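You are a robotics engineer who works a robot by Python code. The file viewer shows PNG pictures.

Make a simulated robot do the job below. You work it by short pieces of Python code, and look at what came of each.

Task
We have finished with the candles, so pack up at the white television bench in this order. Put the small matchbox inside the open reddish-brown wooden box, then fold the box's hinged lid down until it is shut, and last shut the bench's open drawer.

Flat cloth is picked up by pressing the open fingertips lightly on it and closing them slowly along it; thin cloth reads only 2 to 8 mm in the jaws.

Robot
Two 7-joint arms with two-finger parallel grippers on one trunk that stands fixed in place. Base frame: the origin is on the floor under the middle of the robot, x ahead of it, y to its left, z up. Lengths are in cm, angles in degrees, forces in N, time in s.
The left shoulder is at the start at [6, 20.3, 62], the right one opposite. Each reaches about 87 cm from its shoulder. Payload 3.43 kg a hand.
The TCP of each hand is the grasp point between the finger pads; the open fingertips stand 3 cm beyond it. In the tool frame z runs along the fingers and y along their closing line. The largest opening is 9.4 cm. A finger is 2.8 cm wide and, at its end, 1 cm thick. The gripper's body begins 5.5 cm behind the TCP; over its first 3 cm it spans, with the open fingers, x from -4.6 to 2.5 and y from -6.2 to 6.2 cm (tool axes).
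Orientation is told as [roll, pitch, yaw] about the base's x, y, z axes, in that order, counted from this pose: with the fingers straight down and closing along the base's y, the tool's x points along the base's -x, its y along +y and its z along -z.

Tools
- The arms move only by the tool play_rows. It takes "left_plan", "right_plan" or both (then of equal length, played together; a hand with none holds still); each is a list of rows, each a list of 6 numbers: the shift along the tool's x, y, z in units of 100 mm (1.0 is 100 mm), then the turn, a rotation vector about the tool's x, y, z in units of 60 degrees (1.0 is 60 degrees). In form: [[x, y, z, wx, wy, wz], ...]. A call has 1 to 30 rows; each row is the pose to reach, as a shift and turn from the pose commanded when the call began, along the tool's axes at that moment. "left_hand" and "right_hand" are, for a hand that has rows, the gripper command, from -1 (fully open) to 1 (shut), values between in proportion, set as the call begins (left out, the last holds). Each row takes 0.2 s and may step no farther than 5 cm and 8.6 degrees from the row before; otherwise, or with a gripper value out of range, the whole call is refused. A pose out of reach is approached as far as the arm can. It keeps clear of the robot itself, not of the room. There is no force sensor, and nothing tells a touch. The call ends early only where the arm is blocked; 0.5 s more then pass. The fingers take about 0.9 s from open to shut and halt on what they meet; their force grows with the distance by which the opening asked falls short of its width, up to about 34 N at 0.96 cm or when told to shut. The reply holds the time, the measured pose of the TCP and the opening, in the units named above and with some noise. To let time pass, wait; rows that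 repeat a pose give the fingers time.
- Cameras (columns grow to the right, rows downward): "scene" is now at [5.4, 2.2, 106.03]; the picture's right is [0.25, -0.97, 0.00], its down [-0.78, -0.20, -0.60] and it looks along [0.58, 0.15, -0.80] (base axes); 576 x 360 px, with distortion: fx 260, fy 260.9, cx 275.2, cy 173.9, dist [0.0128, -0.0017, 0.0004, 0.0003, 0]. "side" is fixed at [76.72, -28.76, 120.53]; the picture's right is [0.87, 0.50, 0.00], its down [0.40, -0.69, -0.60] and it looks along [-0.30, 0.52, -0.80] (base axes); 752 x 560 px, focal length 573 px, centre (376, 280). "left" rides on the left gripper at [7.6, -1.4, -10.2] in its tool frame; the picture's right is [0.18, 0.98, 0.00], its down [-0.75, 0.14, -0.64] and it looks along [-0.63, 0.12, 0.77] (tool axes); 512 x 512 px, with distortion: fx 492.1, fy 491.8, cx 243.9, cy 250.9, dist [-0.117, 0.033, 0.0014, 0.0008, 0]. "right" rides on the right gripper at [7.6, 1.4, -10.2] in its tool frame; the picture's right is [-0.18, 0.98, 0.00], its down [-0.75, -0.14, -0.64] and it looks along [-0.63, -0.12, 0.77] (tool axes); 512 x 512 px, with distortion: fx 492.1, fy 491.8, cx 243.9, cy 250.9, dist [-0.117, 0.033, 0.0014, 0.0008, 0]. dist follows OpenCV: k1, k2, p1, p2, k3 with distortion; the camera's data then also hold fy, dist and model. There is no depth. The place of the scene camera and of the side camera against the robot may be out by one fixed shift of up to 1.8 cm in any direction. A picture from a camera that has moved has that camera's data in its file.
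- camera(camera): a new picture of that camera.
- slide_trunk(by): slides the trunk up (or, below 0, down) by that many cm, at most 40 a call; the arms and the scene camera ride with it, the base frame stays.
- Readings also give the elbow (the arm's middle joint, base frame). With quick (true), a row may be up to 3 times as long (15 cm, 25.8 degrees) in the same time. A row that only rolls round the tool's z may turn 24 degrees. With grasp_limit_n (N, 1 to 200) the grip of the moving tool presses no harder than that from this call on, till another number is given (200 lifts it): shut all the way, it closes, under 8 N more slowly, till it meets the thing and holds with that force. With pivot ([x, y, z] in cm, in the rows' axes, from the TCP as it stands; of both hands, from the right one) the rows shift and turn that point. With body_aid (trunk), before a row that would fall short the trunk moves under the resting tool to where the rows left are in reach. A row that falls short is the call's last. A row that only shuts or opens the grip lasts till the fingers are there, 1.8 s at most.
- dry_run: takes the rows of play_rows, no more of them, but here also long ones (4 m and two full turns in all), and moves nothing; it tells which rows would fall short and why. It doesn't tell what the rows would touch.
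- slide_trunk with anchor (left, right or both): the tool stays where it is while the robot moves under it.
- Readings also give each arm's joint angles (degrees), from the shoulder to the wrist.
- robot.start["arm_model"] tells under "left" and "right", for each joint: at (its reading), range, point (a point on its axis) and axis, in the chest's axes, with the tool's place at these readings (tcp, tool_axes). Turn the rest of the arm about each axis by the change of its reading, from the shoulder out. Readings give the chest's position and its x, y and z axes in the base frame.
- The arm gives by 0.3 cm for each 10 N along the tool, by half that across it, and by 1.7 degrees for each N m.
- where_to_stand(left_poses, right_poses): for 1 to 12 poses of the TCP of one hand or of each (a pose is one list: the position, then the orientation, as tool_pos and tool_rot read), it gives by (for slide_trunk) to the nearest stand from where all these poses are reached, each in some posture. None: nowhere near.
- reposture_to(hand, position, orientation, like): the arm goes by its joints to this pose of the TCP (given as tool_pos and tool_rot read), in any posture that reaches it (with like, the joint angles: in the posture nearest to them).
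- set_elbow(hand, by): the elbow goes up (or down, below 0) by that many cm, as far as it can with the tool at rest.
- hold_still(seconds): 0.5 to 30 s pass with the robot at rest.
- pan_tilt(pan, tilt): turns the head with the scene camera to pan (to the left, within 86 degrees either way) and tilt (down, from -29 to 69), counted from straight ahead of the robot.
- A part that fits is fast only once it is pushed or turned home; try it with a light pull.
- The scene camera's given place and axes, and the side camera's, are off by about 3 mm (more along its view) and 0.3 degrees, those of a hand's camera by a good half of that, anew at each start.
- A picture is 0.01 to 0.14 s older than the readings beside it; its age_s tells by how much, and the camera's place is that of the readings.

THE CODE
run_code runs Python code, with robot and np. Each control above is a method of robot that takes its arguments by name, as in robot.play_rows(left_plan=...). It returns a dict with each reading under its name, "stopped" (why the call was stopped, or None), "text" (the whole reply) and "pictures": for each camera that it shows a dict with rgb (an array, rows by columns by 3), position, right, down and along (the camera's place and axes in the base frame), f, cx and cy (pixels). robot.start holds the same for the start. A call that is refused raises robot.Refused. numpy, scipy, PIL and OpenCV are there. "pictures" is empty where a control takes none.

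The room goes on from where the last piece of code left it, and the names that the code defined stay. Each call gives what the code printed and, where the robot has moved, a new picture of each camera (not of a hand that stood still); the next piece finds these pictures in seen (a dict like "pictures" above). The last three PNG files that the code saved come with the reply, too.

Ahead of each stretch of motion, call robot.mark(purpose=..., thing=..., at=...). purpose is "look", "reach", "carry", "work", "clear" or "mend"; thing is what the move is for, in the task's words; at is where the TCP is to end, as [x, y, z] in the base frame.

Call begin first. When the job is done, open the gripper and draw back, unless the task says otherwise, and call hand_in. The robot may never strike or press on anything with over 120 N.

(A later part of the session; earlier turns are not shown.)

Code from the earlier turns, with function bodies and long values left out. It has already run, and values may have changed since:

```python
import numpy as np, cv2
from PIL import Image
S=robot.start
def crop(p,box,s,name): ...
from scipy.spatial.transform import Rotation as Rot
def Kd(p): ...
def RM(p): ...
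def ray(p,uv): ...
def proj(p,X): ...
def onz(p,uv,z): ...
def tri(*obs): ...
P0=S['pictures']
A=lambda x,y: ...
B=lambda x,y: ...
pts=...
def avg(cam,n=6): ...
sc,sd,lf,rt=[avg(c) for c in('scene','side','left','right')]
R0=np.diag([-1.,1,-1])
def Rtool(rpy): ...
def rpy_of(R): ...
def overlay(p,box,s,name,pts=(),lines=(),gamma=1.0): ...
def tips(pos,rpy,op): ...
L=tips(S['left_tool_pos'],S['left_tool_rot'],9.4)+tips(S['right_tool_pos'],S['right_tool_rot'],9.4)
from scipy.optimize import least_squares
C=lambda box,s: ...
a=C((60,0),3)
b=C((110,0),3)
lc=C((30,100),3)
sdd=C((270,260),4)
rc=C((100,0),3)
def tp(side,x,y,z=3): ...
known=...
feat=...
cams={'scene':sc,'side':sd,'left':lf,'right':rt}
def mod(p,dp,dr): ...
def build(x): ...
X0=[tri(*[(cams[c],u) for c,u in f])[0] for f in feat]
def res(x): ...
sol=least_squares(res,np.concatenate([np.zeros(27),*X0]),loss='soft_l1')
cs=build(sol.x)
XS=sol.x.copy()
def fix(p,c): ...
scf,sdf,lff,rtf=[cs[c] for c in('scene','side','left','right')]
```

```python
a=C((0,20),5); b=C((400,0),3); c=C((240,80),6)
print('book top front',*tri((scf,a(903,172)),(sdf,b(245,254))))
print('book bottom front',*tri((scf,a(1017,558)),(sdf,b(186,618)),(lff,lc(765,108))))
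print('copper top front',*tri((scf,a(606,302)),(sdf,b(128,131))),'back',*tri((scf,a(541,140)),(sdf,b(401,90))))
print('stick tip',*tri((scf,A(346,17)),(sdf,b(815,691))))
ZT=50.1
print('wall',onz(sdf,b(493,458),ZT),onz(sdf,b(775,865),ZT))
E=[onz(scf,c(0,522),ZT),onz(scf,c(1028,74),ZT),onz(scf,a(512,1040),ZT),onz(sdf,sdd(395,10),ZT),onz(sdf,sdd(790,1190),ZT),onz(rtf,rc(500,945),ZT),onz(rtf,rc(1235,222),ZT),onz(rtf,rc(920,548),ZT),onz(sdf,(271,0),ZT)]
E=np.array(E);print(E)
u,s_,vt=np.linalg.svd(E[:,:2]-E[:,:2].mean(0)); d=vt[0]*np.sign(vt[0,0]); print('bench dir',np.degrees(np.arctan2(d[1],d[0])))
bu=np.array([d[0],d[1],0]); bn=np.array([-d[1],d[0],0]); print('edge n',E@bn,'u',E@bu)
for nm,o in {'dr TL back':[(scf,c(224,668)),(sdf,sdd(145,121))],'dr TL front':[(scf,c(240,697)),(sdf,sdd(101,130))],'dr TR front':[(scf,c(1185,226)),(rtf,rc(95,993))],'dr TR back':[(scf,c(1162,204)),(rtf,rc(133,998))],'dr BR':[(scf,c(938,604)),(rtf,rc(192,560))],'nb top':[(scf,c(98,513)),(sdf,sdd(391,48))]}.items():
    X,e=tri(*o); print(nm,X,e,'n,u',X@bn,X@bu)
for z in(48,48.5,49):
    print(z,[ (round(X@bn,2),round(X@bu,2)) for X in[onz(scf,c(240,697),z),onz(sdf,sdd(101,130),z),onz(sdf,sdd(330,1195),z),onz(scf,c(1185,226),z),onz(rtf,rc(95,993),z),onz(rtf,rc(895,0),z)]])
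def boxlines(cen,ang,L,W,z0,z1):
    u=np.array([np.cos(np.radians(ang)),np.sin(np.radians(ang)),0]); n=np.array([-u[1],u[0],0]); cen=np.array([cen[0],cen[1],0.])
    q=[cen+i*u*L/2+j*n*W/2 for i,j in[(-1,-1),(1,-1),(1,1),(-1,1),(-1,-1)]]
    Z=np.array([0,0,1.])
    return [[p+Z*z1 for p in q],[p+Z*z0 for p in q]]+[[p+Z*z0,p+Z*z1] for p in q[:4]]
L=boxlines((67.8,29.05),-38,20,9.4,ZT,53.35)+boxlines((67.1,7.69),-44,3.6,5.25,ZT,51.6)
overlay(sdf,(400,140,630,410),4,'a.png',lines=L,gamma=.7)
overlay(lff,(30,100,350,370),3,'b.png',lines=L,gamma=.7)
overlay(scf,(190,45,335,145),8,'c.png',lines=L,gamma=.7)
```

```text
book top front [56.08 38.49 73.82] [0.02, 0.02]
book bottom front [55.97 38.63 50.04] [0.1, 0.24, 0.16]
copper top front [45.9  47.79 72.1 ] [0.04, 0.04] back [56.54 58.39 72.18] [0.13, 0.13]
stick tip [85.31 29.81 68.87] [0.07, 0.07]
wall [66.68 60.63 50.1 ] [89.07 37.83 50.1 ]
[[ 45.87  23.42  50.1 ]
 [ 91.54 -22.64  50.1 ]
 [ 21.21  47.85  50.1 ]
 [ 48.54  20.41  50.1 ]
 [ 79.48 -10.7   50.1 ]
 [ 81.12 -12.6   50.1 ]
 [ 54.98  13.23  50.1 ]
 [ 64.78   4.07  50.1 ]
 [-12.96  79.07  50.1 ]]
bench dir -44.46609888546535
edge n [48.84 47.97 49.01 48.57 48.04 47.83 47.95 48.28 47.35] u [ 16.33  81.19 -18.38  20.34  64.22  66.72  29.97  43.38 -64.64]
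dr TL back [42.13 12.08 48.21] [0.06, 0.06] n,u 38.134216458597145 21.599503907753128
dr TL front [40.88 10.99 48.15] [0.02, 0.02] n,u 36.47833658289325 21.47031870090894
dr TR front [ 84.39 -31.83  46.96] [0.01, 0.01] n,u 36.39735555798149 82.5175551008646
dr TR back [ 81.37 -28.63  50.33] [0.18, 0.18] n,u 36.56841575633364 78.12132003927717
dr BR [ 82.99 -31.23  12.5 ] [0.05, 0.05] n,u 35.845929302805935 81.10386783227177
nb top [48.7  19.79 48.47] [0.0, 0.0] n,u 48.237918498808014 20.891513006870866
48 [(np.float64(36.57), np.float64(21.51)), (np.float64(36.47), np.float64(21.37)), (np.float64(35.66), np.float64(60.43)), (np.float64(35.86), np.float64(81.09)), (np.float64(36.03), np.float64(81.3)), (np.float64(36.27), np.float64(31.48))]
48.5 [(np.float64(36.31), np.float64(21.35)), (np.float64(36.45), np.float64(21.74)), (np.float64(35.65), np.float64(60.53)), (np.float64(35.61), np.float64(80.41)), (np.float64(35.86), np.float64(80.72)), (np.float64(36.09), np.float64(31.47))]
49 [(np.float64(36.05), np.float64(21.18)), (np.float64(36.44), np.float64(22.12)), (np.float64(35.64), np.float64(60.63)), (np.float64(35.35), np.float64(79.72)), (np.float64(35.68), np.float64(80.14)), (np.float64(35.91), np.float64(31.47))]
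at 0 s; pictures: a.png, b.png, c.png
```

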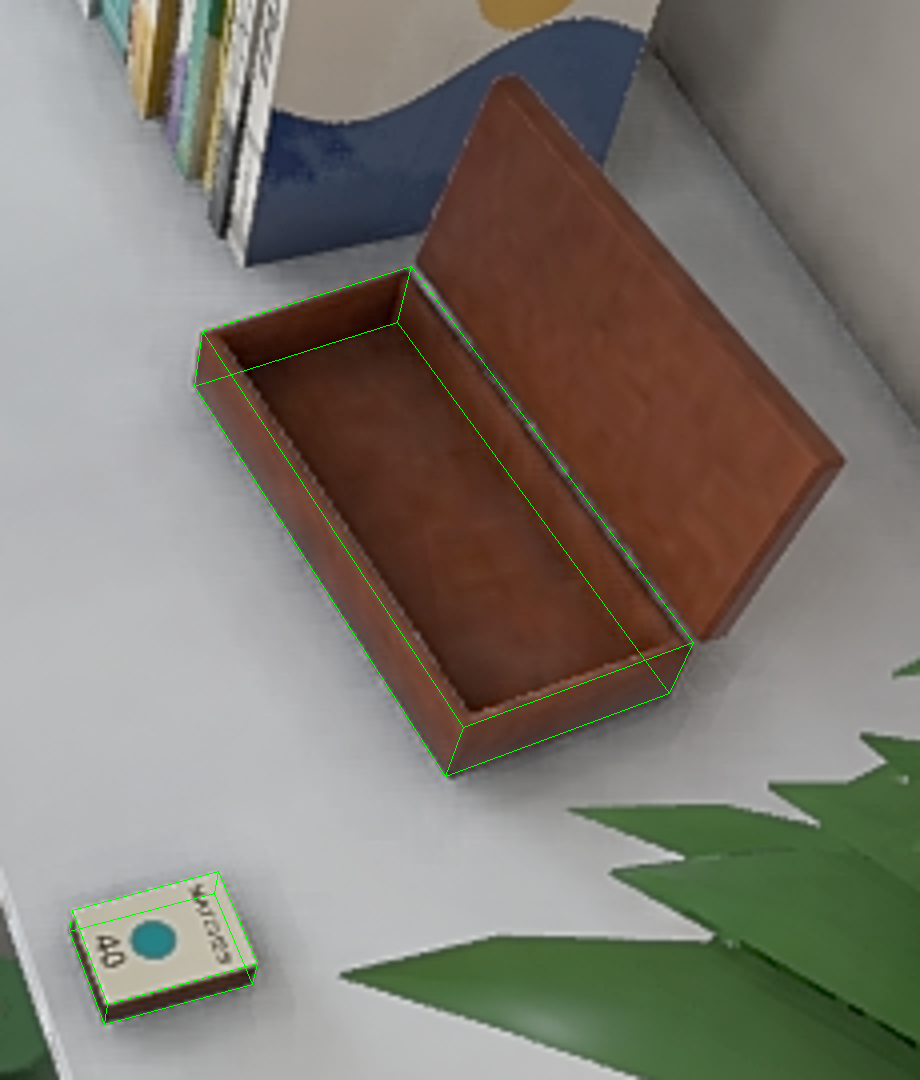

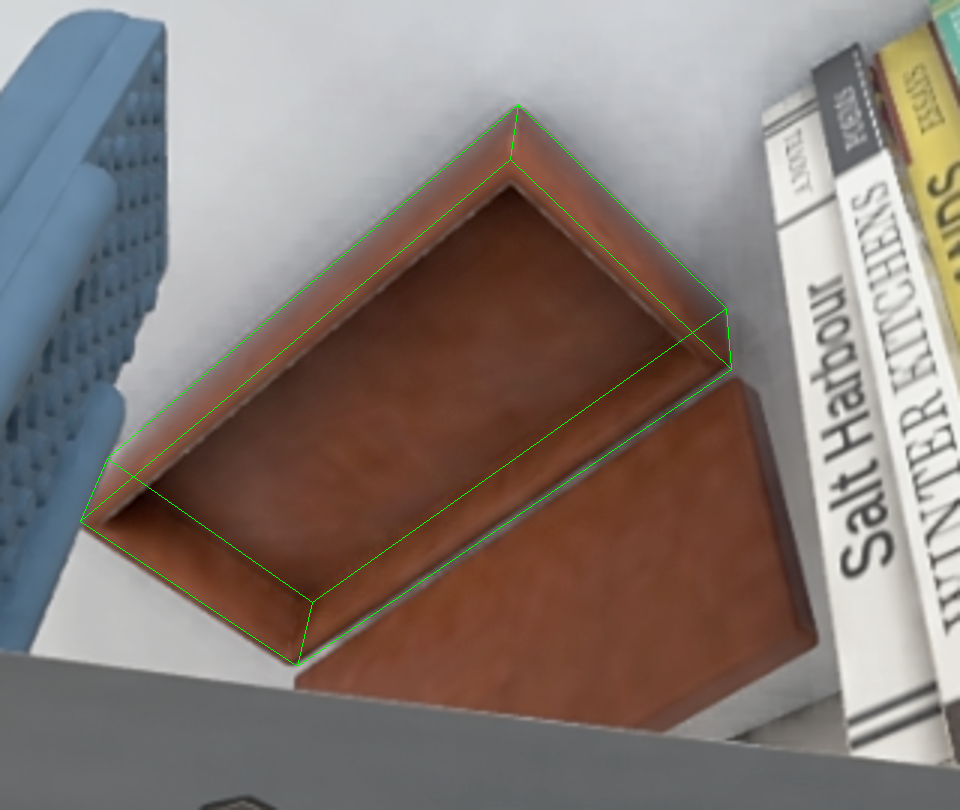

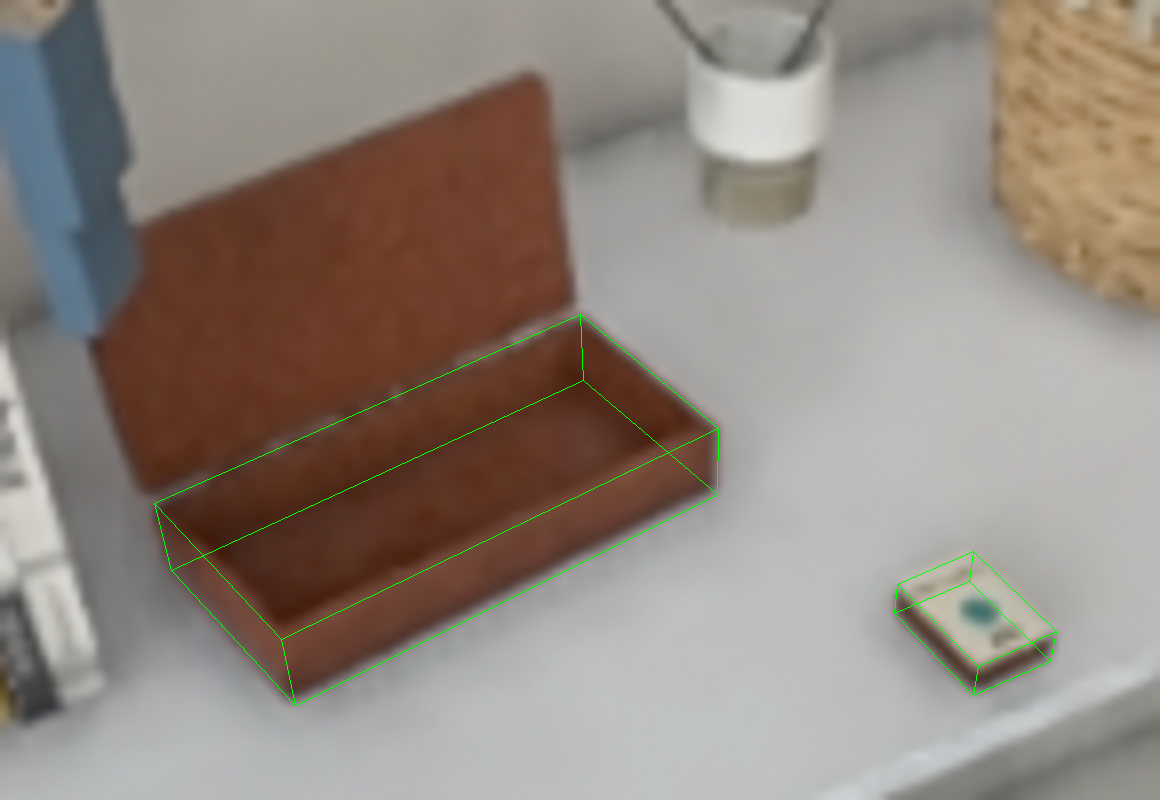

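```python
Z=np.array([0,0,1.])
BC=np.array([67.8,29.05,0]); BA=-38.
U=np.array([np.cos(np.radians(BA)),np.sin(np.radians(BA)),0]); N=np.array([-U[1],U[0],0])
HN,HZ,LL,LT=4.85,53.45,9.5,0.8
def bw(u,n,z): return BC+U*u+N*n+Z*z
def lidpt(u,r,t,th):
    a=np.radians(th); return bw(u,HN-r*np.cos(a)+t*np.sin(a),HZ+r*np.sin(a)+t*np.cos(a))
def lidlines(th):
    q=[(-10,.15),(10,.15),(10,LL),(-10,LL),(-10,.15)]
    return [[lidpt(u,r,t,th) for u,r in q] for t in(0,LT)]+[[lidpt(u,r,0,th),lidpt(u,r,LT,th)] for u,r in q[:4]]
L=lidlines(103)
overlay(sdf,(440,140,630,350),5,'a.png',lines=L,gamma=.7)
overlay(lff,(100,200,330,360),4,'b.png',lines=L,gamma=.7)
overlay(scf,(190,45,290,135),8,'c.png',lines=L,gamma=.7)
from scipy.spatial.transform import Slerp
def orient(yaw,tilt,roll=0):
    # fingers lean forward along azimuth yaw by tilt; roll = extra turn (as yaw) about the fingers
    return (Rot.from_euler('z',yaw,degrees=True)*Rot.from_euler('y',-tilt,degrees=True)*Rot.from_euler('z',roll,degrees=True)).as_matrix()@R0
state={h:(np.array(S[h+'_tool_pos']),Rtool(S[h+'_tool_rot'])) for h in('left','right')}
def upd(r):
    for h in('left','right'):
        if h+'_tool_pos' in r: state[h]=(np.array(r[h+'_tool_pos']),Rtool(r[h+'_tool_rot']))
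    return r
def rows(h,poses,base=None):
    p0,Q0=base or state[h]
    return [[*map(float,Q0.T@(p-p0)/10),*map(float,Rot.from_matrix(Q0.T@Q).as_rotvec(degrees=True)/60)] for p,Q in poses]
def ease(n):
    t=np.arange(1,n+1)/n; return (1-np.cos(np.pi*t))/2
def bez(P,s):
    P=[np.array(p,float) for p in P]
    while len(P)>1: P=[(1-s)*x+s*y for x,y in zip(P[:-1],P[1:])]
    return P[0]
def curve(P,Q0,Q1,n,rs=(0,1)):
    ss=np.linspace(0,1,400); X=np.array([bez(P,s) for s in ss]); l=np.r_[0,np.cumsum(np.linalg.norm(np.diff(X,axis=0),axis=1))]
    sl=Slerp([0,1],Rot.from_matrix([Q0,Q1])); out=[]
    for e in ease(n):
        s=np.interp(e*l[-1],l,ss); out.append((bez(P,s),sl(float(np.clip((e-rs[0])/(rs[1]-rs[0]),0,1))).as_matrix()))
    return out
def steps(h,poses,base=None):
    ps=[base or state[h]]+list(poses)
    return max(np.linalg.norm(y[0]-x[0]) for x,y in zip(ps[:-1],ps[1:])),max(np.degrees(Rot.from_matrix(x[1].T@y[1]).magnitude()) for x,y in zip(ps[:-1],ps[1:]))
grip=lambda w:float(1-2*w/9.4)
MB=np.array([67.1,7.69,0]); Qg=orient(46,12); zt=Qg[:,2]; print(zt,rpy_of(Qg))
tipg=MB+Z*50.7; Pg=tipg-3*zt; Ppre=Pg-6.5*zt
p0,Q0=state['left']
path1=curve([p0,(p0+Ppre)/2+Z*3+np.array([1,-5,0]),Ppre-4*zt,Ppre],Q0,Qg,15,(0,.9)); print(steps('left',path1))
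Qp=orient(52,12); Pp=bw(0,-.1,51.2)-3*Qp[:,2]
test=path1[2::3]+[(Pg,Qg),(Pg+7*Z,Qg),(Pp+7*Z,Qp),(Pp,Qp),(Pp+10*Z,Qp)]
print(robot.dry_run(left_plan=rows('left',test))['text'])
for roll in(90,-90):
  for t0 in(20,25,30):
    t2=test+[(lidpt(0,LL+3,.4,103),orient(52,t0,roll)),(lidpt(0,LL+1.5,.4,103),orient(52,t0,roll)),(lidpt(0,LL+1.5,.4,60),orient(52,40,roll)),(lidpt(0,LL+1.5,2,10),orient(52,45,roll))]
    print(roll,t0,robot.dry_run(left_plan=rows('left',t2))['text'])
```

```text
[ 0.14  0.15 -0.98] [  0. -12.  46.]
(np.float64(4.133855727754329), np.float64(5.516247095302638))
every row is in reach
90 20 left hand would fall short: row 11 (row 11: the arm is stretched; short by 1.0 cm and 8.0 degrees; another posture of the arm reaches the last pose; with body_aid the robot looks for a place from which the rows are in reach)
90 25 every row is in reach
90 30 every row is in reach
-90 20 left hand would fall short: row 11 (row 11: the arm is stretched; short by 2.4 cm and 21.0 degrees; another posture of the arm reaches the last pose; with body_aid the robot looks for a place from which the rows are in reach)
-90 25 every row is in reach
-90 30 every row is in reach
at 0 s; pictures: scene, side, a.png, b.png, c.png
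```

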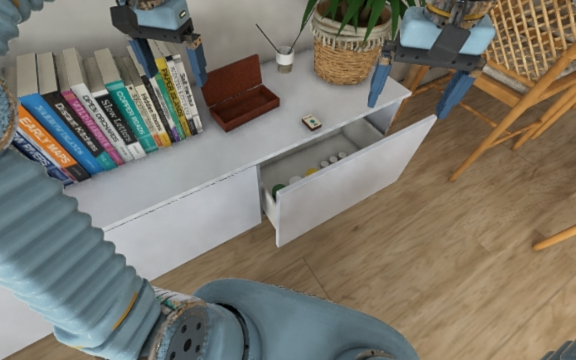

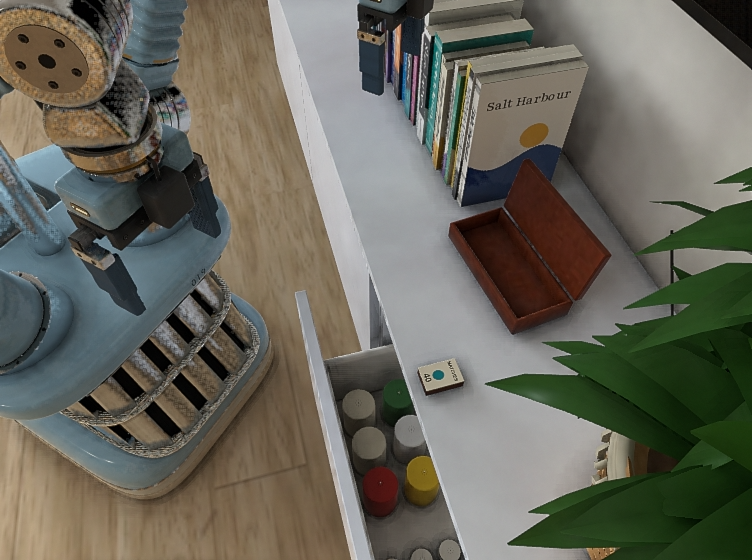

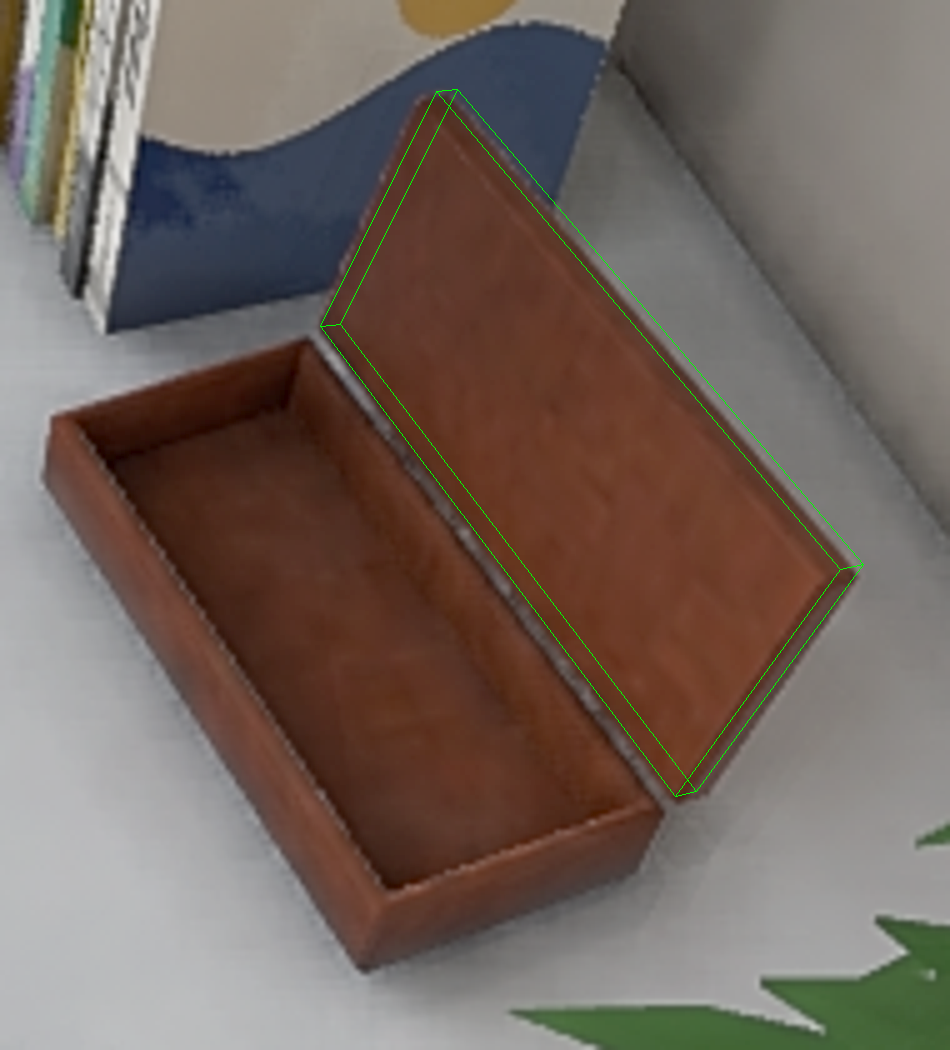

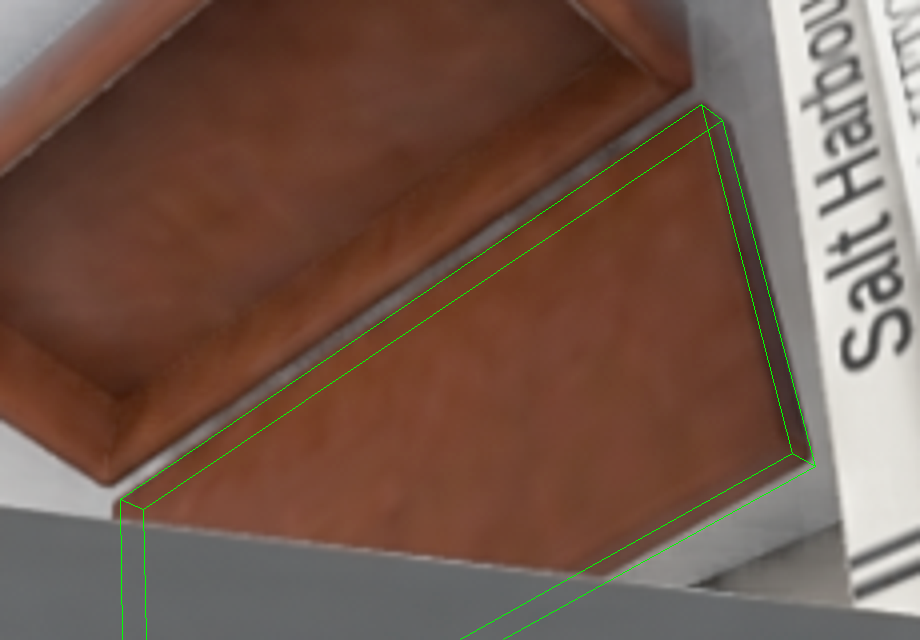

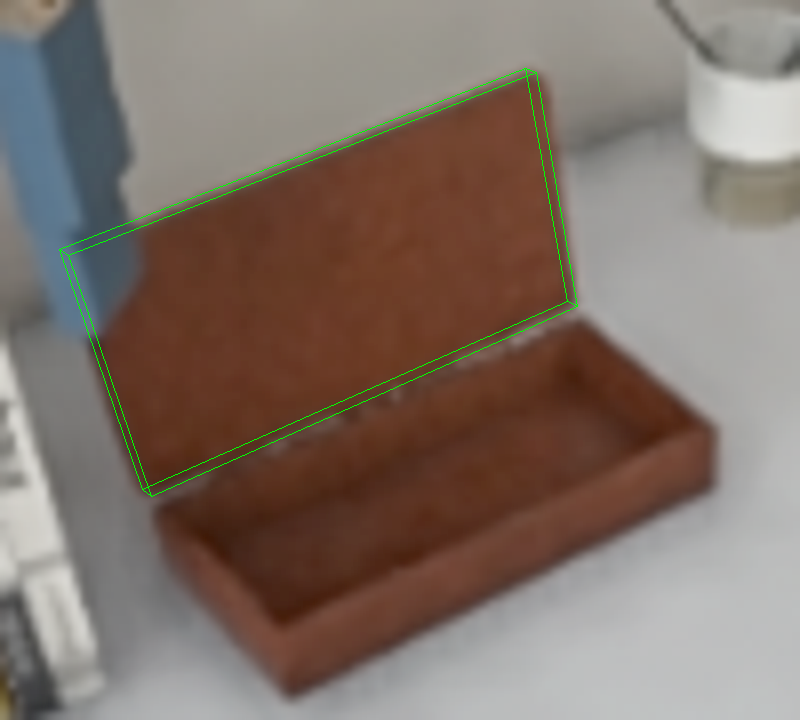

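```python
def show(r):
    print({k:v for k,v in r.items() if k not in('pictures','text','chest axes','head pan, tilt')})
robot.mark(purpose='reach',thing='small matchbox',at=[float(v) for v in Ppre])
r=upd(robot.play_rows(left_plan=rows('left',path1),left_hand=grip(6.0))); show(r)
print(Ppre,rpy_of(Qg))
l1=avg('left',4); l1f=fix(l1,'left') 
L=boxlines((67.1,7.69),-44,3.6,5.25,ZT,51.6)
overlay(l1,(0,0,512,400),2,'a.png',lines=L)
```

```text
{'stopped': None, 't': 4.2, 'left_tool_pos': [65.79, 6.18, 60.33], 'left_tool_rot': [-0.2, -12.2, 46.0], 'left_opening': 6.0, 'left_joint angles': [-22.9, 53.0, -2.8, 54.6, -28.4, 76.2, 73.5], 'left_elbow': [33.27, 16.0, 82.63], 'right_tool_pos': [44.24, -8.44, 81.0], 'right_tool_rot': [0.0, 0.2, 0.0], 'right_opening': 9.41, 'right_joint angles': [-28.0, 17.0, 6.8, 77.0, -18.6, 97.5, 34.1], 'right_elbow': [17.81, -24.81, 94.1], "left joints allow a turn about the tool's z of": [260.0, -120.0], 'trunk travel left (down, up)': [-17.5, 7.5], 'chest position': [0.14, -0.17, 61.81]}
[65.73  6.27 59.99] [  0. -12.  46.]
at 4 s; pictures: scene, left, side, a.png
```

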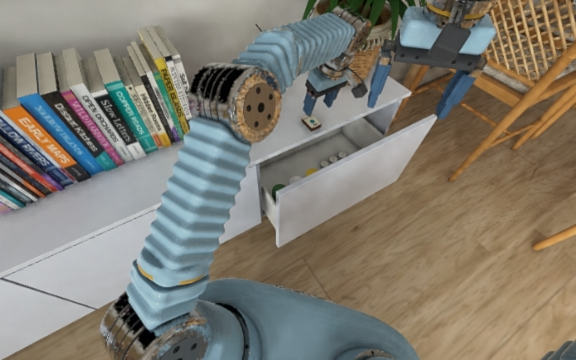

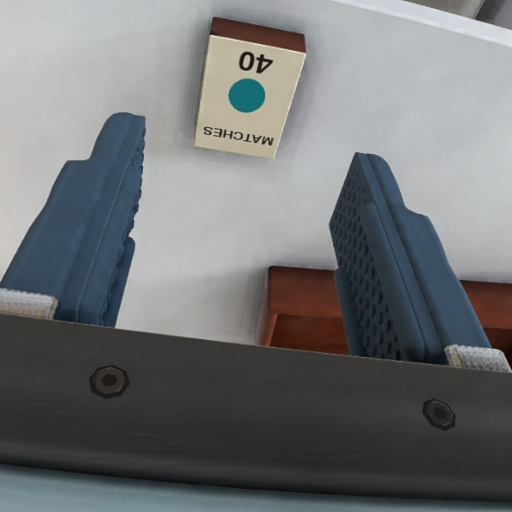

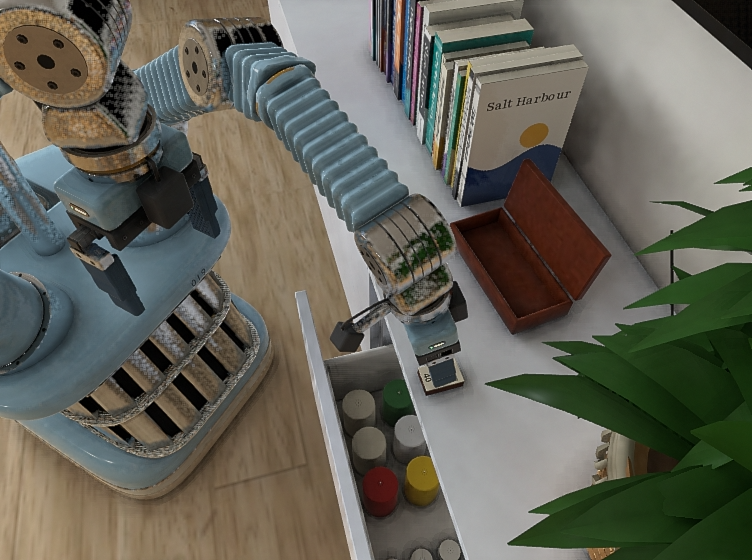

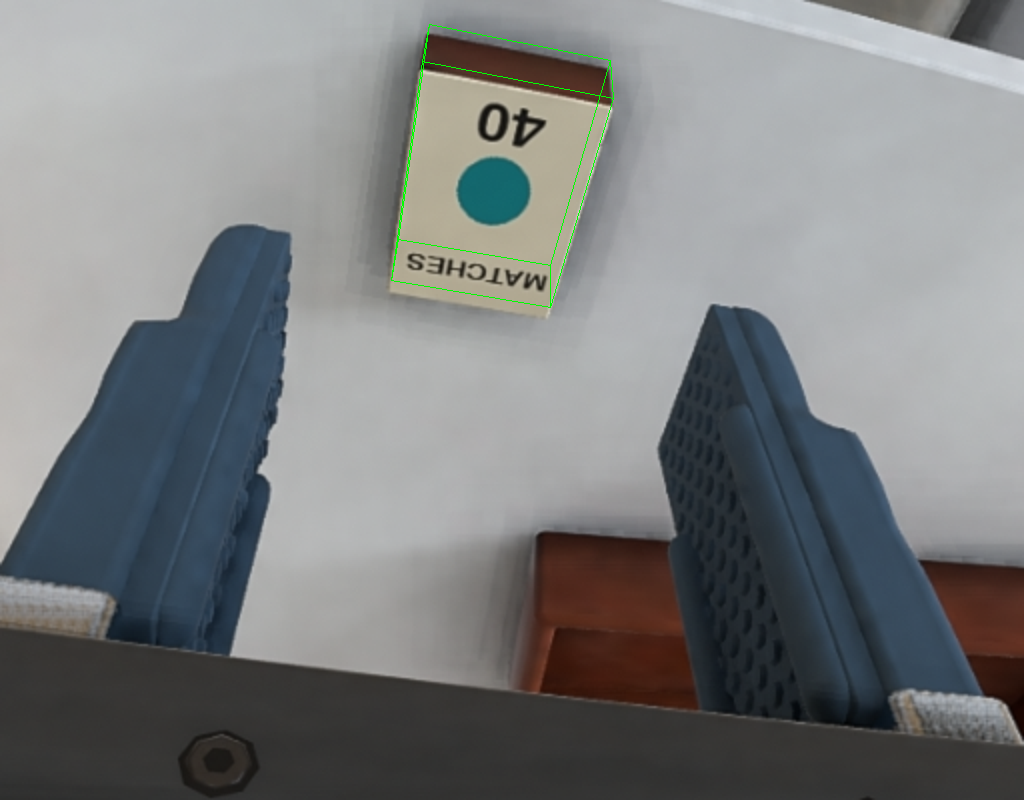

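```python
r=robot.camera(camera='left'); print(r.keys()); print(r['text'][:600])
h2=C((0,0),2)
cor=[(h2(390,292),B(335,1005)),(h2(548,317),B(298,913)),(h2(612,105),B(152,952)),(h2(422,69),B(186,1045))]
Xs=[]
for ul,us in cor:
    X,e=tri((l1,ul),(sdf,us)); Xs.append(X); print(X,e,onz(l1,ul,51.6))
print(np.mean(Xs,0))
print('bottom',tri((l1,h2(427,33)),(sdf,B(186,1061))), onz(l1,h2(427,33),ZT), onz(l1,h2(609,68),ZT))
print('box inner corner',tri((l1,h2(555,628)),(lf,lc(104,524))),tri((l1,h2(555,628)),(sdf,B(552,750))))
L=boxlines(BC,BA,20,9.4,ZT,53.35)
overlay(l1,(230,230,512,380),4,'a.png',lines=L,gamma=.7)
print(l1['position'],state['left'][0]+state['left'][1]@np.array([7.6,-1.4,-10.2]))
print(lf['position'],np.array(S['left_tool_pos'])+Rtool(S['left_tool_rot'])@np.array([7.6,-1.4,-10.2]))
print(rt['position'],np.array(S['right_tool_pos'])+Rtool(S['right_tool_rot'])@np.array([7.6,1.4,-10.2]))
```

```text
dict_keys(['stopped', 'text', 'taken', 'pictures'])
taken
[70.18  8.19 51.99] [0.13, 0.13] [70.44  8.58 51.6 ]
[67.65 10.67 51.96] [0.1, 0.1] [67.81 11.06 51.6 ]
[64.03  7.02 51.72] [0.08, 0.08] [64.06  7.17 51.6 ]
[66.58  4.52 51.76] [0.08, 0.08] [66.67  4.67 51.6 ]
[67.11  7.6  51.86]
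bottom (array([66.61,  4.57, 50.39]), [0.0, 0.0]) [66.71  4.67 50.1 ] [64.07  7.2  50.1 ]
box inner corner (array([72.82, 19.96, 53.59]), [0.09, 0.09]) (array([72.8 , 19.77, 53.74]), [0.04, 0.04])
[60.09 -1.73 68.74] [60.11 -1.66 68.7 ]
[37.57 31.43 88.78] [37.64 31.5  88.8 ]
[36.6  -6.95 91.43] [36.69 -6.98 91.17]
at 4 s; pictures: a.png
```

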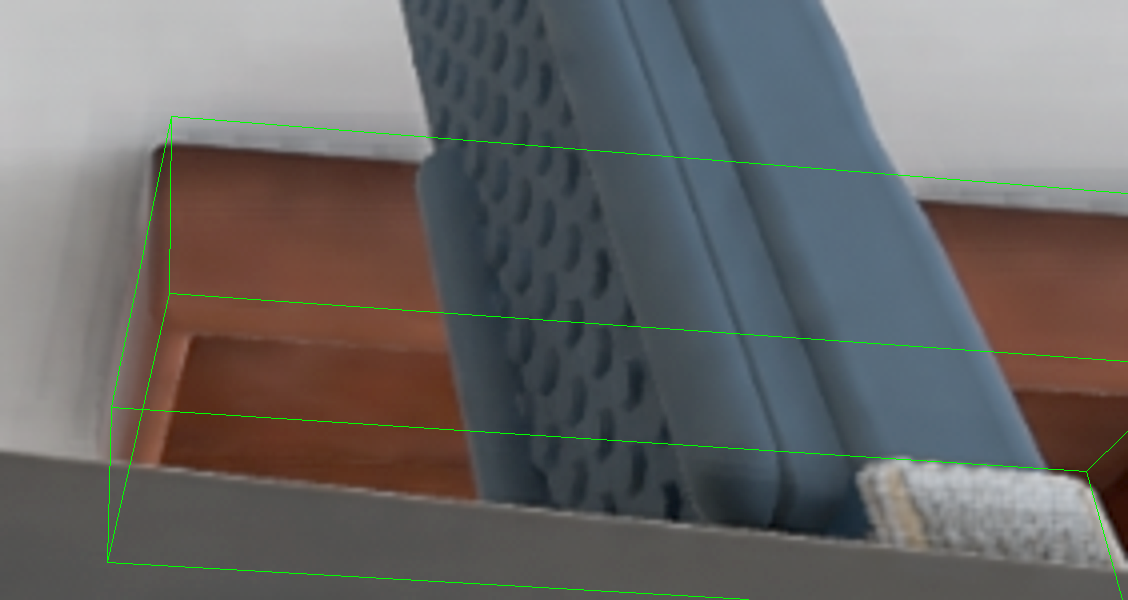

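```python
h4=C((230,230),4)
cams2={'scene':sc,'side':sd,'left':lf,'right':rt,'l1':l1}
feat2=[list(f) for f in feat if f is not feat[9]]
feat2[4].append(('l1',h4(188,334)))
feat2+= [[('l1',ul),('side',us),('scene',uc)] for (ul,us),uc in zip(cor,[A(566,374),A(528,392),A(569,433),A(607,414)])]
feat2+= [[('l1',h2(427,33)),('side',B(186,1061))],[('l1',h2(493.5,190.5)),('side',B(233,980)),('scene',C((240,80),6)(433,250))]]
def build2(x):
    o={}
    o['scene']=mod(sc,x[:3]+x[3:6],x[6:9]); o['side']=mod(sd,x[:3]+x[9:12],x[12:15]); o['right']=mod(rt,x[15:18],x[18:21])
    for k,p,j in(('left',lf,27),('l1',l1,33)):
        M=RM(p).T; o[k]=mod(p,M@x[21:24]+x[j:j+3],M@x[24:27]+x[j+3:j+6])
    return o
sig=np.r_[[1.5]*3,[.25]*12,[.15]*12,[.05]*3,[.08]*3,[.05]*3,[.08]*3]
def res2(x):
    cs=build2(x); r=[x[:39]/sig]; X=x[39:].reshape(-1,3)
    for c_,Xk,u in known: r.append((proj(cs[c_],Xk)[0]-u)/1.2)
    for j,f in enumerate(feat2):
        for c_,u in f: r.append((proj(cs[c_],X[j])[0]-u)/.7)
    r.append((X[3:7,2]-X[3:7,2].mean())/.07); m=X[[11,12,13,14,16],2]; r.append((m-m.mean())/.02)
    return np.concatenate(r)
X0=[tri(*[(cams2[c_],u) for c_,u in f])[0] for f in feat2]
sol2=least_squares(res2,np.concatenate([np.zeros(39),*X0]),loss='soft_l1')
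print(sol2.x[:39].reshape(-1,3)); print(sol2.x[39:].reshape(-1,3)); print(np.abs(res2(sol2.x)).max())
cov=np.linalg.inv(sol2.jac.T@sol2.jac); print(np.sqrt(np.diag(cov))[39:].reshape(-1,3)[[3,4,15,16]])
cs2=build2(sol2.x)
print(tri((cs2['scene'],C((0,20),5)(1017,558)),(cs2['side'],C((400,0),3)(186,618)),(cs2['left'],lc(765,108))))
```

```text
[[ 0.83  0.99 -0.63]
 [ 0.06  0.07 -0.08]
 [-0.09 -0.06 -0.03]
 [-0.04 -0.05  0.06]
 [ 0.07 -0.02  0.09]
 [-0.   -0.01  0.  ]
 [-0.03  0.01 -0.01]
 [ 0.04 -0.13  0.03]
 [-0.01  0.04 -0.08]
 [ 0.01 -0.    0.01]
 [-0.01 -0.03  0.01]
 [-0.01 -0.   -0.03]
 [-0.02  0.02  0.02]]
[[ 57.78  15.09  23.55]
 [ 63.14   9.85  23.86]
 [ 68.48   4.28  23.76]
 [ 57.73  31.62  53.43]
 [ 72.83  19.98  53.4 ]
 [ 78.46  26.35  53.39]
 [ 62.65  38.79  53.37]
 [ 62.87  39.12  53.69]
 [ 78.78  26.64  53.79]
 [ 85.17 -32.11  46.23]
 [ 82.64 -31.07  13.08]
 [ 70.21   8.39  51.69]
 [ 67.62  10.84  51.69]
 [ 63.94   7.01  51.68]
 [ 66.51   4.55  51.68]
 [ 66.55   4.56  50.21]
 [ 66.83   7.42  51.68]]
1.5502114080604608
[[0.12 0.13 0.17]
 [0.1  0.13 0.16]
 [0.14 0.14 0.36]
 [0.1  0.11 0.18]]
(array([55.95, 38.6 , 50.12]), [0.11, 0.25, 0.15])
at 4 s; pictures: none, as the robot has not moved
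```

```python
scf,sdf,lff,rtf=[cs2[k] for k in('scene','side','left','right')]
ZT=50.2
def bc(X): X=np.array(X)-BC; return np.array([X@U,X@N,X[2]])
def on_n(p,uv,n):
    o,v=ray(p,uv); return o+v*(n-(o-BC)@N)/(v@N)
for X in sol2.x[39:].reshape(-1,3)[3:9]: print(bc(X))
print('floor',bc(on_n(sdf,B(472,362),4.2)),bc(on_n(sdf,B(478,323),4.2)),bc(on_n(lff,lc(305,597),4.2)),bc(on_n(scf,C((240,80),6)(127,68),4.2)),bc(tri((lff,lc(305,597)),(scf,C((240,80),6)(127,68)))[0]))
MB=np.array([67.07,7.70,0]); Qg=orient(46,12); zt=Qg[:,2]
Pg=MB+Z*50.75-3*zt
p0,Q0=state['left']
robot.mark(purpose='reach',thing='small matchbox',at=[float(v) for v in Pg])
r=upd(robot.play_rows(left_plan=rows('left',curve([p0,Pg],Q0,Qg,6)))); show(r); print(Pg)
err=state['left'][0]-Pg
if np.linalg.norm(err)<.35 and not r['stopped']:
    r=upd(robot.play_rows(left_plan=[[0]*6],left_hand=1,grasp_limit_n=10)); show(r)
```

```text
[-9.51 -4.17 53.43]
[ 9.55 -4.05 53.4 ]
[10.06  4.43 53.39]
[-10.05   4.51  53.37]
[-10.08   4.9   53.69]
[10.14  4.86 53.79]
floor [-9.79  4.2  50.61] [-10.01   4.2   52.69] [ 9.74  4.2  50.46] [ 9.05  4.2  51.31] [ 8.51  3.45 51.9 ]
{'stopped': None, 't': 5.7, 'left_tool_pos': [66.71, 7.22, 53.49], 'left_tool_rot': [0.0, -11.9, 46.0], 'left_opening': 6.0, 'left_joint angles': [-20.4, 56.0, -4.0, 59.9, -28.9, 67.6, 74.7], 'left_elbow': [34.85, 16.03, 80.58], 'right_tool_pos': [44.24, -8.44, 81.0], 'right_tool_rot': [0.0, 0.2, 0.0], 'right_opening': 9.41, 'right_joint angles': [-28.0, 17.0, 6.8, 77.0, -18.6, 97.5, 34.1], 'right_elbow': [17.81, -24.81, 94.1], "left joints allow a turn about the tool's z of": [260.0, -130.0], 'trunk travel left (down, up)': [-17.5, 7.5], 'chest position': [0.15, -0.17, 61.81]}
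[66.64  7.25 53.68]
{'stopped': None, 't': 7.9, 'left_tool_pos': [66.7, 7.19, 53.51], 'left_tool_rot': [0.3, -11.8, 46.0], 'left_opening': 3.51, 'left_joint angles': [-20.4, 56.3, -4.0, 59.4, -28.7, 68.1, 74.5], 'left_elbow': [34.68, 15.91, 80.66], 'right_tool_pos': [44.24, -8.44, 81.01], 'right_tool_rot': [0.0, 0.2, 0.0], 'right_opening': 9.41, 'right_joint angles': [-28.0, 17.0, 6.8, 77.0, -18.6, 97.5, 34.1], 'right_elbow': [17.81, -24.81, 94.1], "left joints allow a turn about the tool's z of": [260.0, -130.0], 'trunk travel left (down, up)': [-17.5, 7.5], 'chest position': [0.15, -0.17, 61.81]}
at 8 s; pictures: scene, left, side
```

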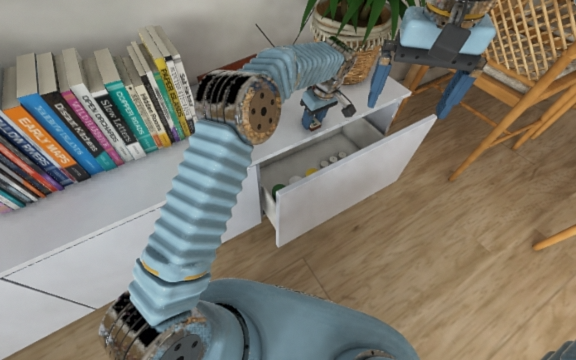

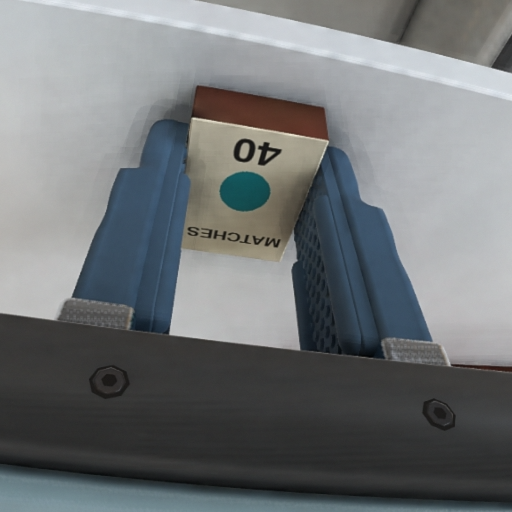

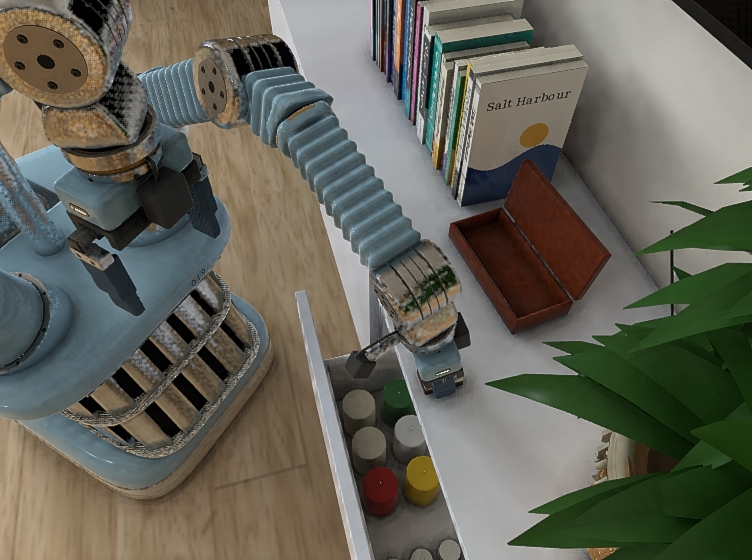

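```python
p0,Q0=state['left']; Pgrasp=p0.copy()
Qp=orient(52,12)
off=Q0.T@(MB+Z*ZT-p0); print('matchbox bottom centre in tool',off)
Pp=bw(0,-.1,ZT+.55)-Qp@off; Ph=Pp+Z*4.8-N*.2
path=curve([p0,p0+Z*9,Ph+Z*5-N*2,Ph],Q0,Qp,13); print(steps('left',path),Pp)
for p,Q in path: print(bc(p+Q@off))
robot.mark(purpose='carry',thing='small matchbox',at=[float(v) for v in Pp])
r=upd(robot.play_rows(left_plan=rows('left',path))); show(r); print(Ph)
l2=avg('left',3); s2=avg('side',3)
def fixs(p): return mod(p,sol2.x[:3]+sol2.x[9:12],sol2.x[12:15])
def fixc(p): return mod(p,sol2.x[:3]+sol2.x[3:6],sol2.x[6:9])
def fixl(p): M=RM(p).T; return mod(p,M@sol2.x[21:24],M@sol2.x[24:27])
LT=1.0
L=boxlines(BC,BA,20.1,9.3,ZT,53.4)+boxlines(bw(0,-.1,0),BA,3.6,5.25,ZT+.5,ZT+2)
overlay(fixl(l2),(0,0,512,400),2,'a.png',lines=L,gamma=.7)
overlay(fixs(s2),(400,100,640,350),4,'b.png',lines=L,gamma=.7)
```

```text
matchbox bottom centre in tool [0.07 0.07 3.37]
(np.float64(3.1302456822058495), np.float64(0.717041792285486)) [67.4  28.43 54.06]
[ 12.56 -17.26  50.58]
[ 12.45 -17.13  51.67]
[ 11.99 -16.59  53.3 ]
[ 11.   -15.39  55.05]
[  9.52 -13.58  56.54]
[  7.74 -11.37  57.61]
[ 5.83 -8.96 58.23]
[ 3.98 -6.55 58.43]
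[ 2.34 -4.32 58.21]
[ 1.06 -2.45 57.61]
[ 0.28 -1.12 56.73]
[ 0.02 -0.46 55.89]
[ 0.   -0.3  55.55]
{'stopped': None, 't': 11.0, 'left_tool_pos': [67.02, 28.22, 58.99], 'left_tool_rot': [-0.4, -12.3, 52.0], 'left_opening': 3.5, 'left_joint angles': [-3.7, 44.4, -4.5, 59.7, -28.0, 69.9, 59.6], 'left_elbow': [32.61, 26.34, 83.11], 'right_tool_pos': [44.24, -8.39, 81.01], 'right_tool_rot': [0.0, 0.2, 0.0], 'right_opening': 9.41, 'right_joint angles': [-27.9, 17.0, 6.8, 77.1, -18.6, 97.4, 34.1], 'right_elbow': [17.68, -25.12, 94.39], "left joints allow a turn about the tool's z of": [240.0, -140.0], 'trunk travel left (down, up)': [-17.5, 7.5], 'chest position': [0.14, -0.13, 61.85]}
[67.28 28.27 58.86]
at 11 s; pictures: scene, left, side, a.png, b.png
```

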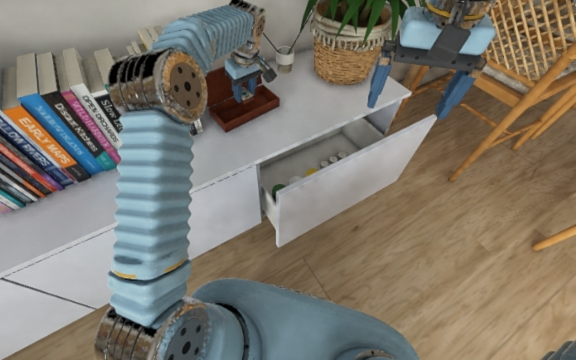

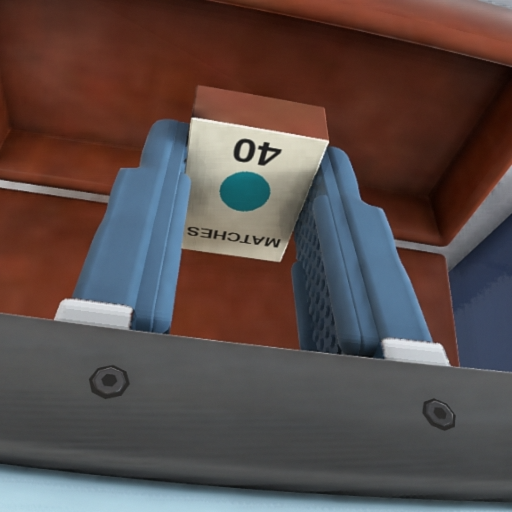

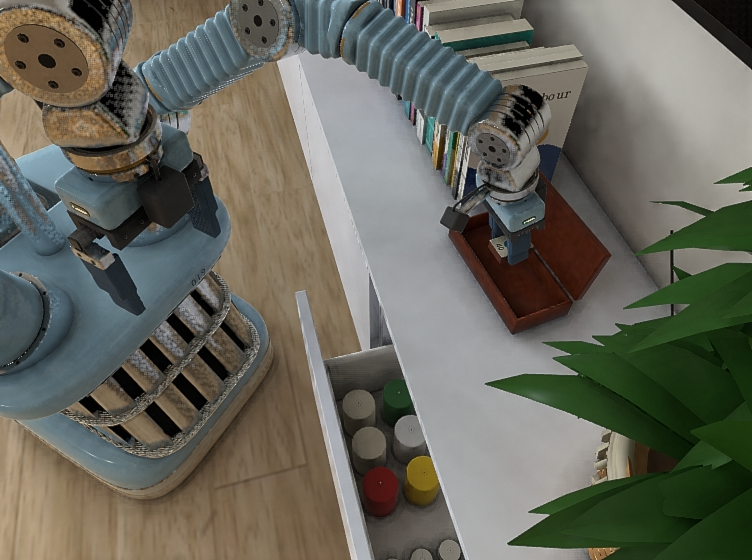

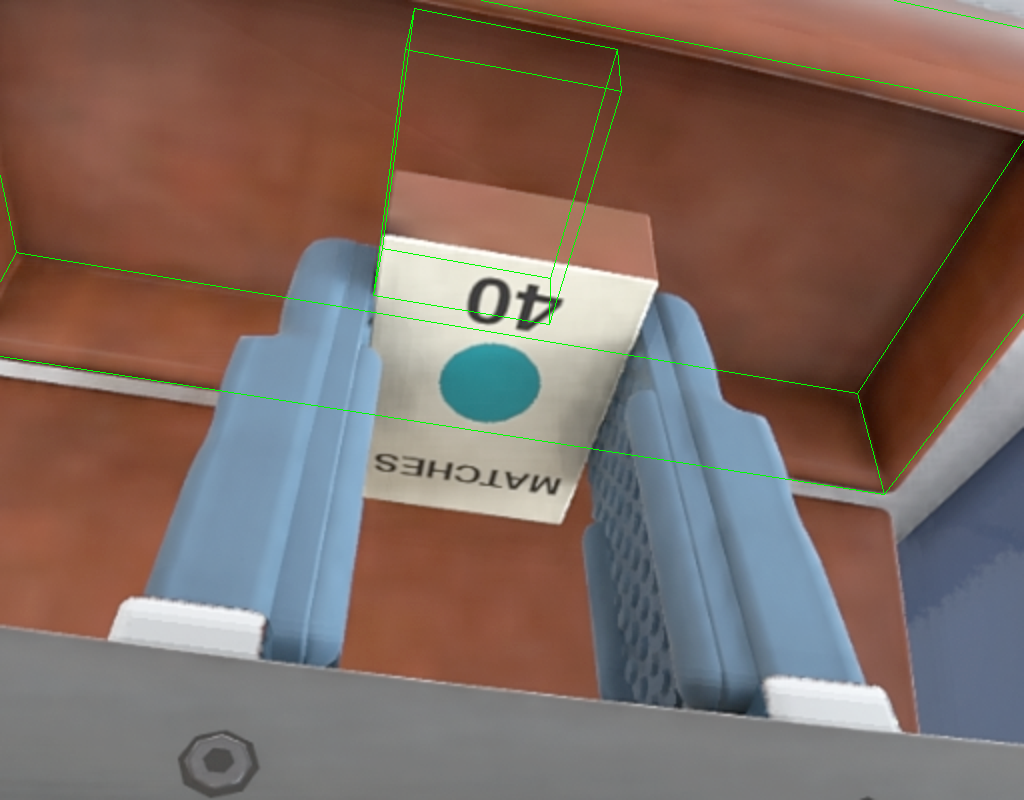

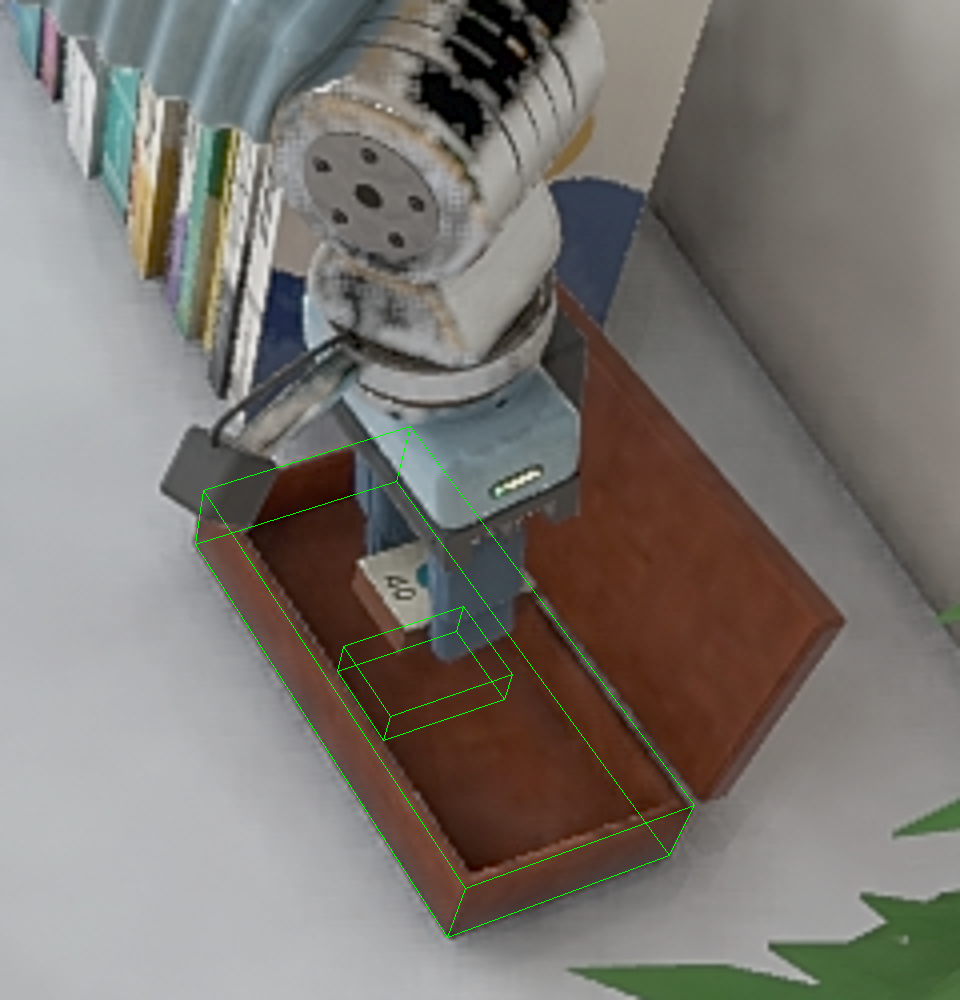

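```python
p0,Q0=state['left']
Pp=bw(0,-.1,ZT+.62)-Qp@off
robot.mark(purpose='carry',thing='small matchbox',at=[float(v) for v in Pp])
r=upd(robot.play_rows(left_plan=rows('left',curve([p0,Pp],Q0,Qp,6)))); show(r); print(Pp)
if not r['stopped'] and abs(state['left'][0][2]-Pp[2])<.35:
    robot.mark(purpose='clear',thing='small matchbox',at=[float(v) for v in Pp])
    r=upd(robot.play_rows(left_plan=[[0]*6],left_hand=grip(5.0))); show(r)
l3=avg('left',3); s3=avg('side',3)
L=boxlines(BC,BA,20.1,9.3,ZT,53.4)+boxlines(bw(0,-.1,0),BA,3.6,5.25,ZT+.5,ZT+2)+lidlines(100)
overlay(fixl(l3),(0,0,512,400),2,'a.png',lines=L,gamma=.7)
overlay(fixs(s3),(400,100,640,350),4,'b.png',lines=lidlines(100),gamma=.7)
```

```text
{'stopped': None, 't': 12.6, 'left_tool_pos': [67.52, 28.62, 54.26], 'left_tool_rot': [0.1, -11.7, 51.8], 'left_opening': 3.5, 'left_joint angles': [-2.3, 47.2, -5.2, 62.4, -28.1, 64.5, 60.5], 'left_elbow': [33.49, 26.49, 81.62], 'right_tool_pos': [44.22, -8.4, 81.03], 'right_tool_rot': [0.0, 0.2, 0.0], 'right_opening': 9.41, 'right_joint angles': [-27.9, 17.0, 6.8, 77.1, -18.6, 97.4, 34.1], 'right_elbow': [17.68, -25.12, 94.39], "left joints allow a turn about the tool's z of": [240.0, -150.0], 'trunk travel left (down, up)': [-17.5, 7.5], 'chest position': [0.13, -0.13, 61.86]}
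[67.4  28.43 54.13]
{'stopped': None, 't': 13.1, 'left_tool_pos': [67.55, 28.69, 54.12], 'left_tool_rot': [0.1, -11.7, 51.8], 'left_opening': 5.0, 'left_joint angles': [-2.2, 47.2, -5.2, 62.6, -28.1, 64.3, 60.6], 'left_elbow': [33.6, 26.59, 81.78], 'right_tool_pos': [44.24, -8.39, 81.0], 'right_tool_rot': [0.0, 0.2, 0.0], 'right_opening': 9.41, 'right_joint angles': [-27.9, 17.0, 6.8, 77.1, -18.6, 97.4, 34.1], 'right_elbow': [17.68, -25.12, 94.39], "left joints allow a turn about the tool's z of": [240.0, -150.0], 'trunk travel left (down, up)': [-17.5, 7.5], 'chest position': [0.13, -0.13, 61.85]}
at 13 s; pictures: scene, left, side, a.png, b.png
```

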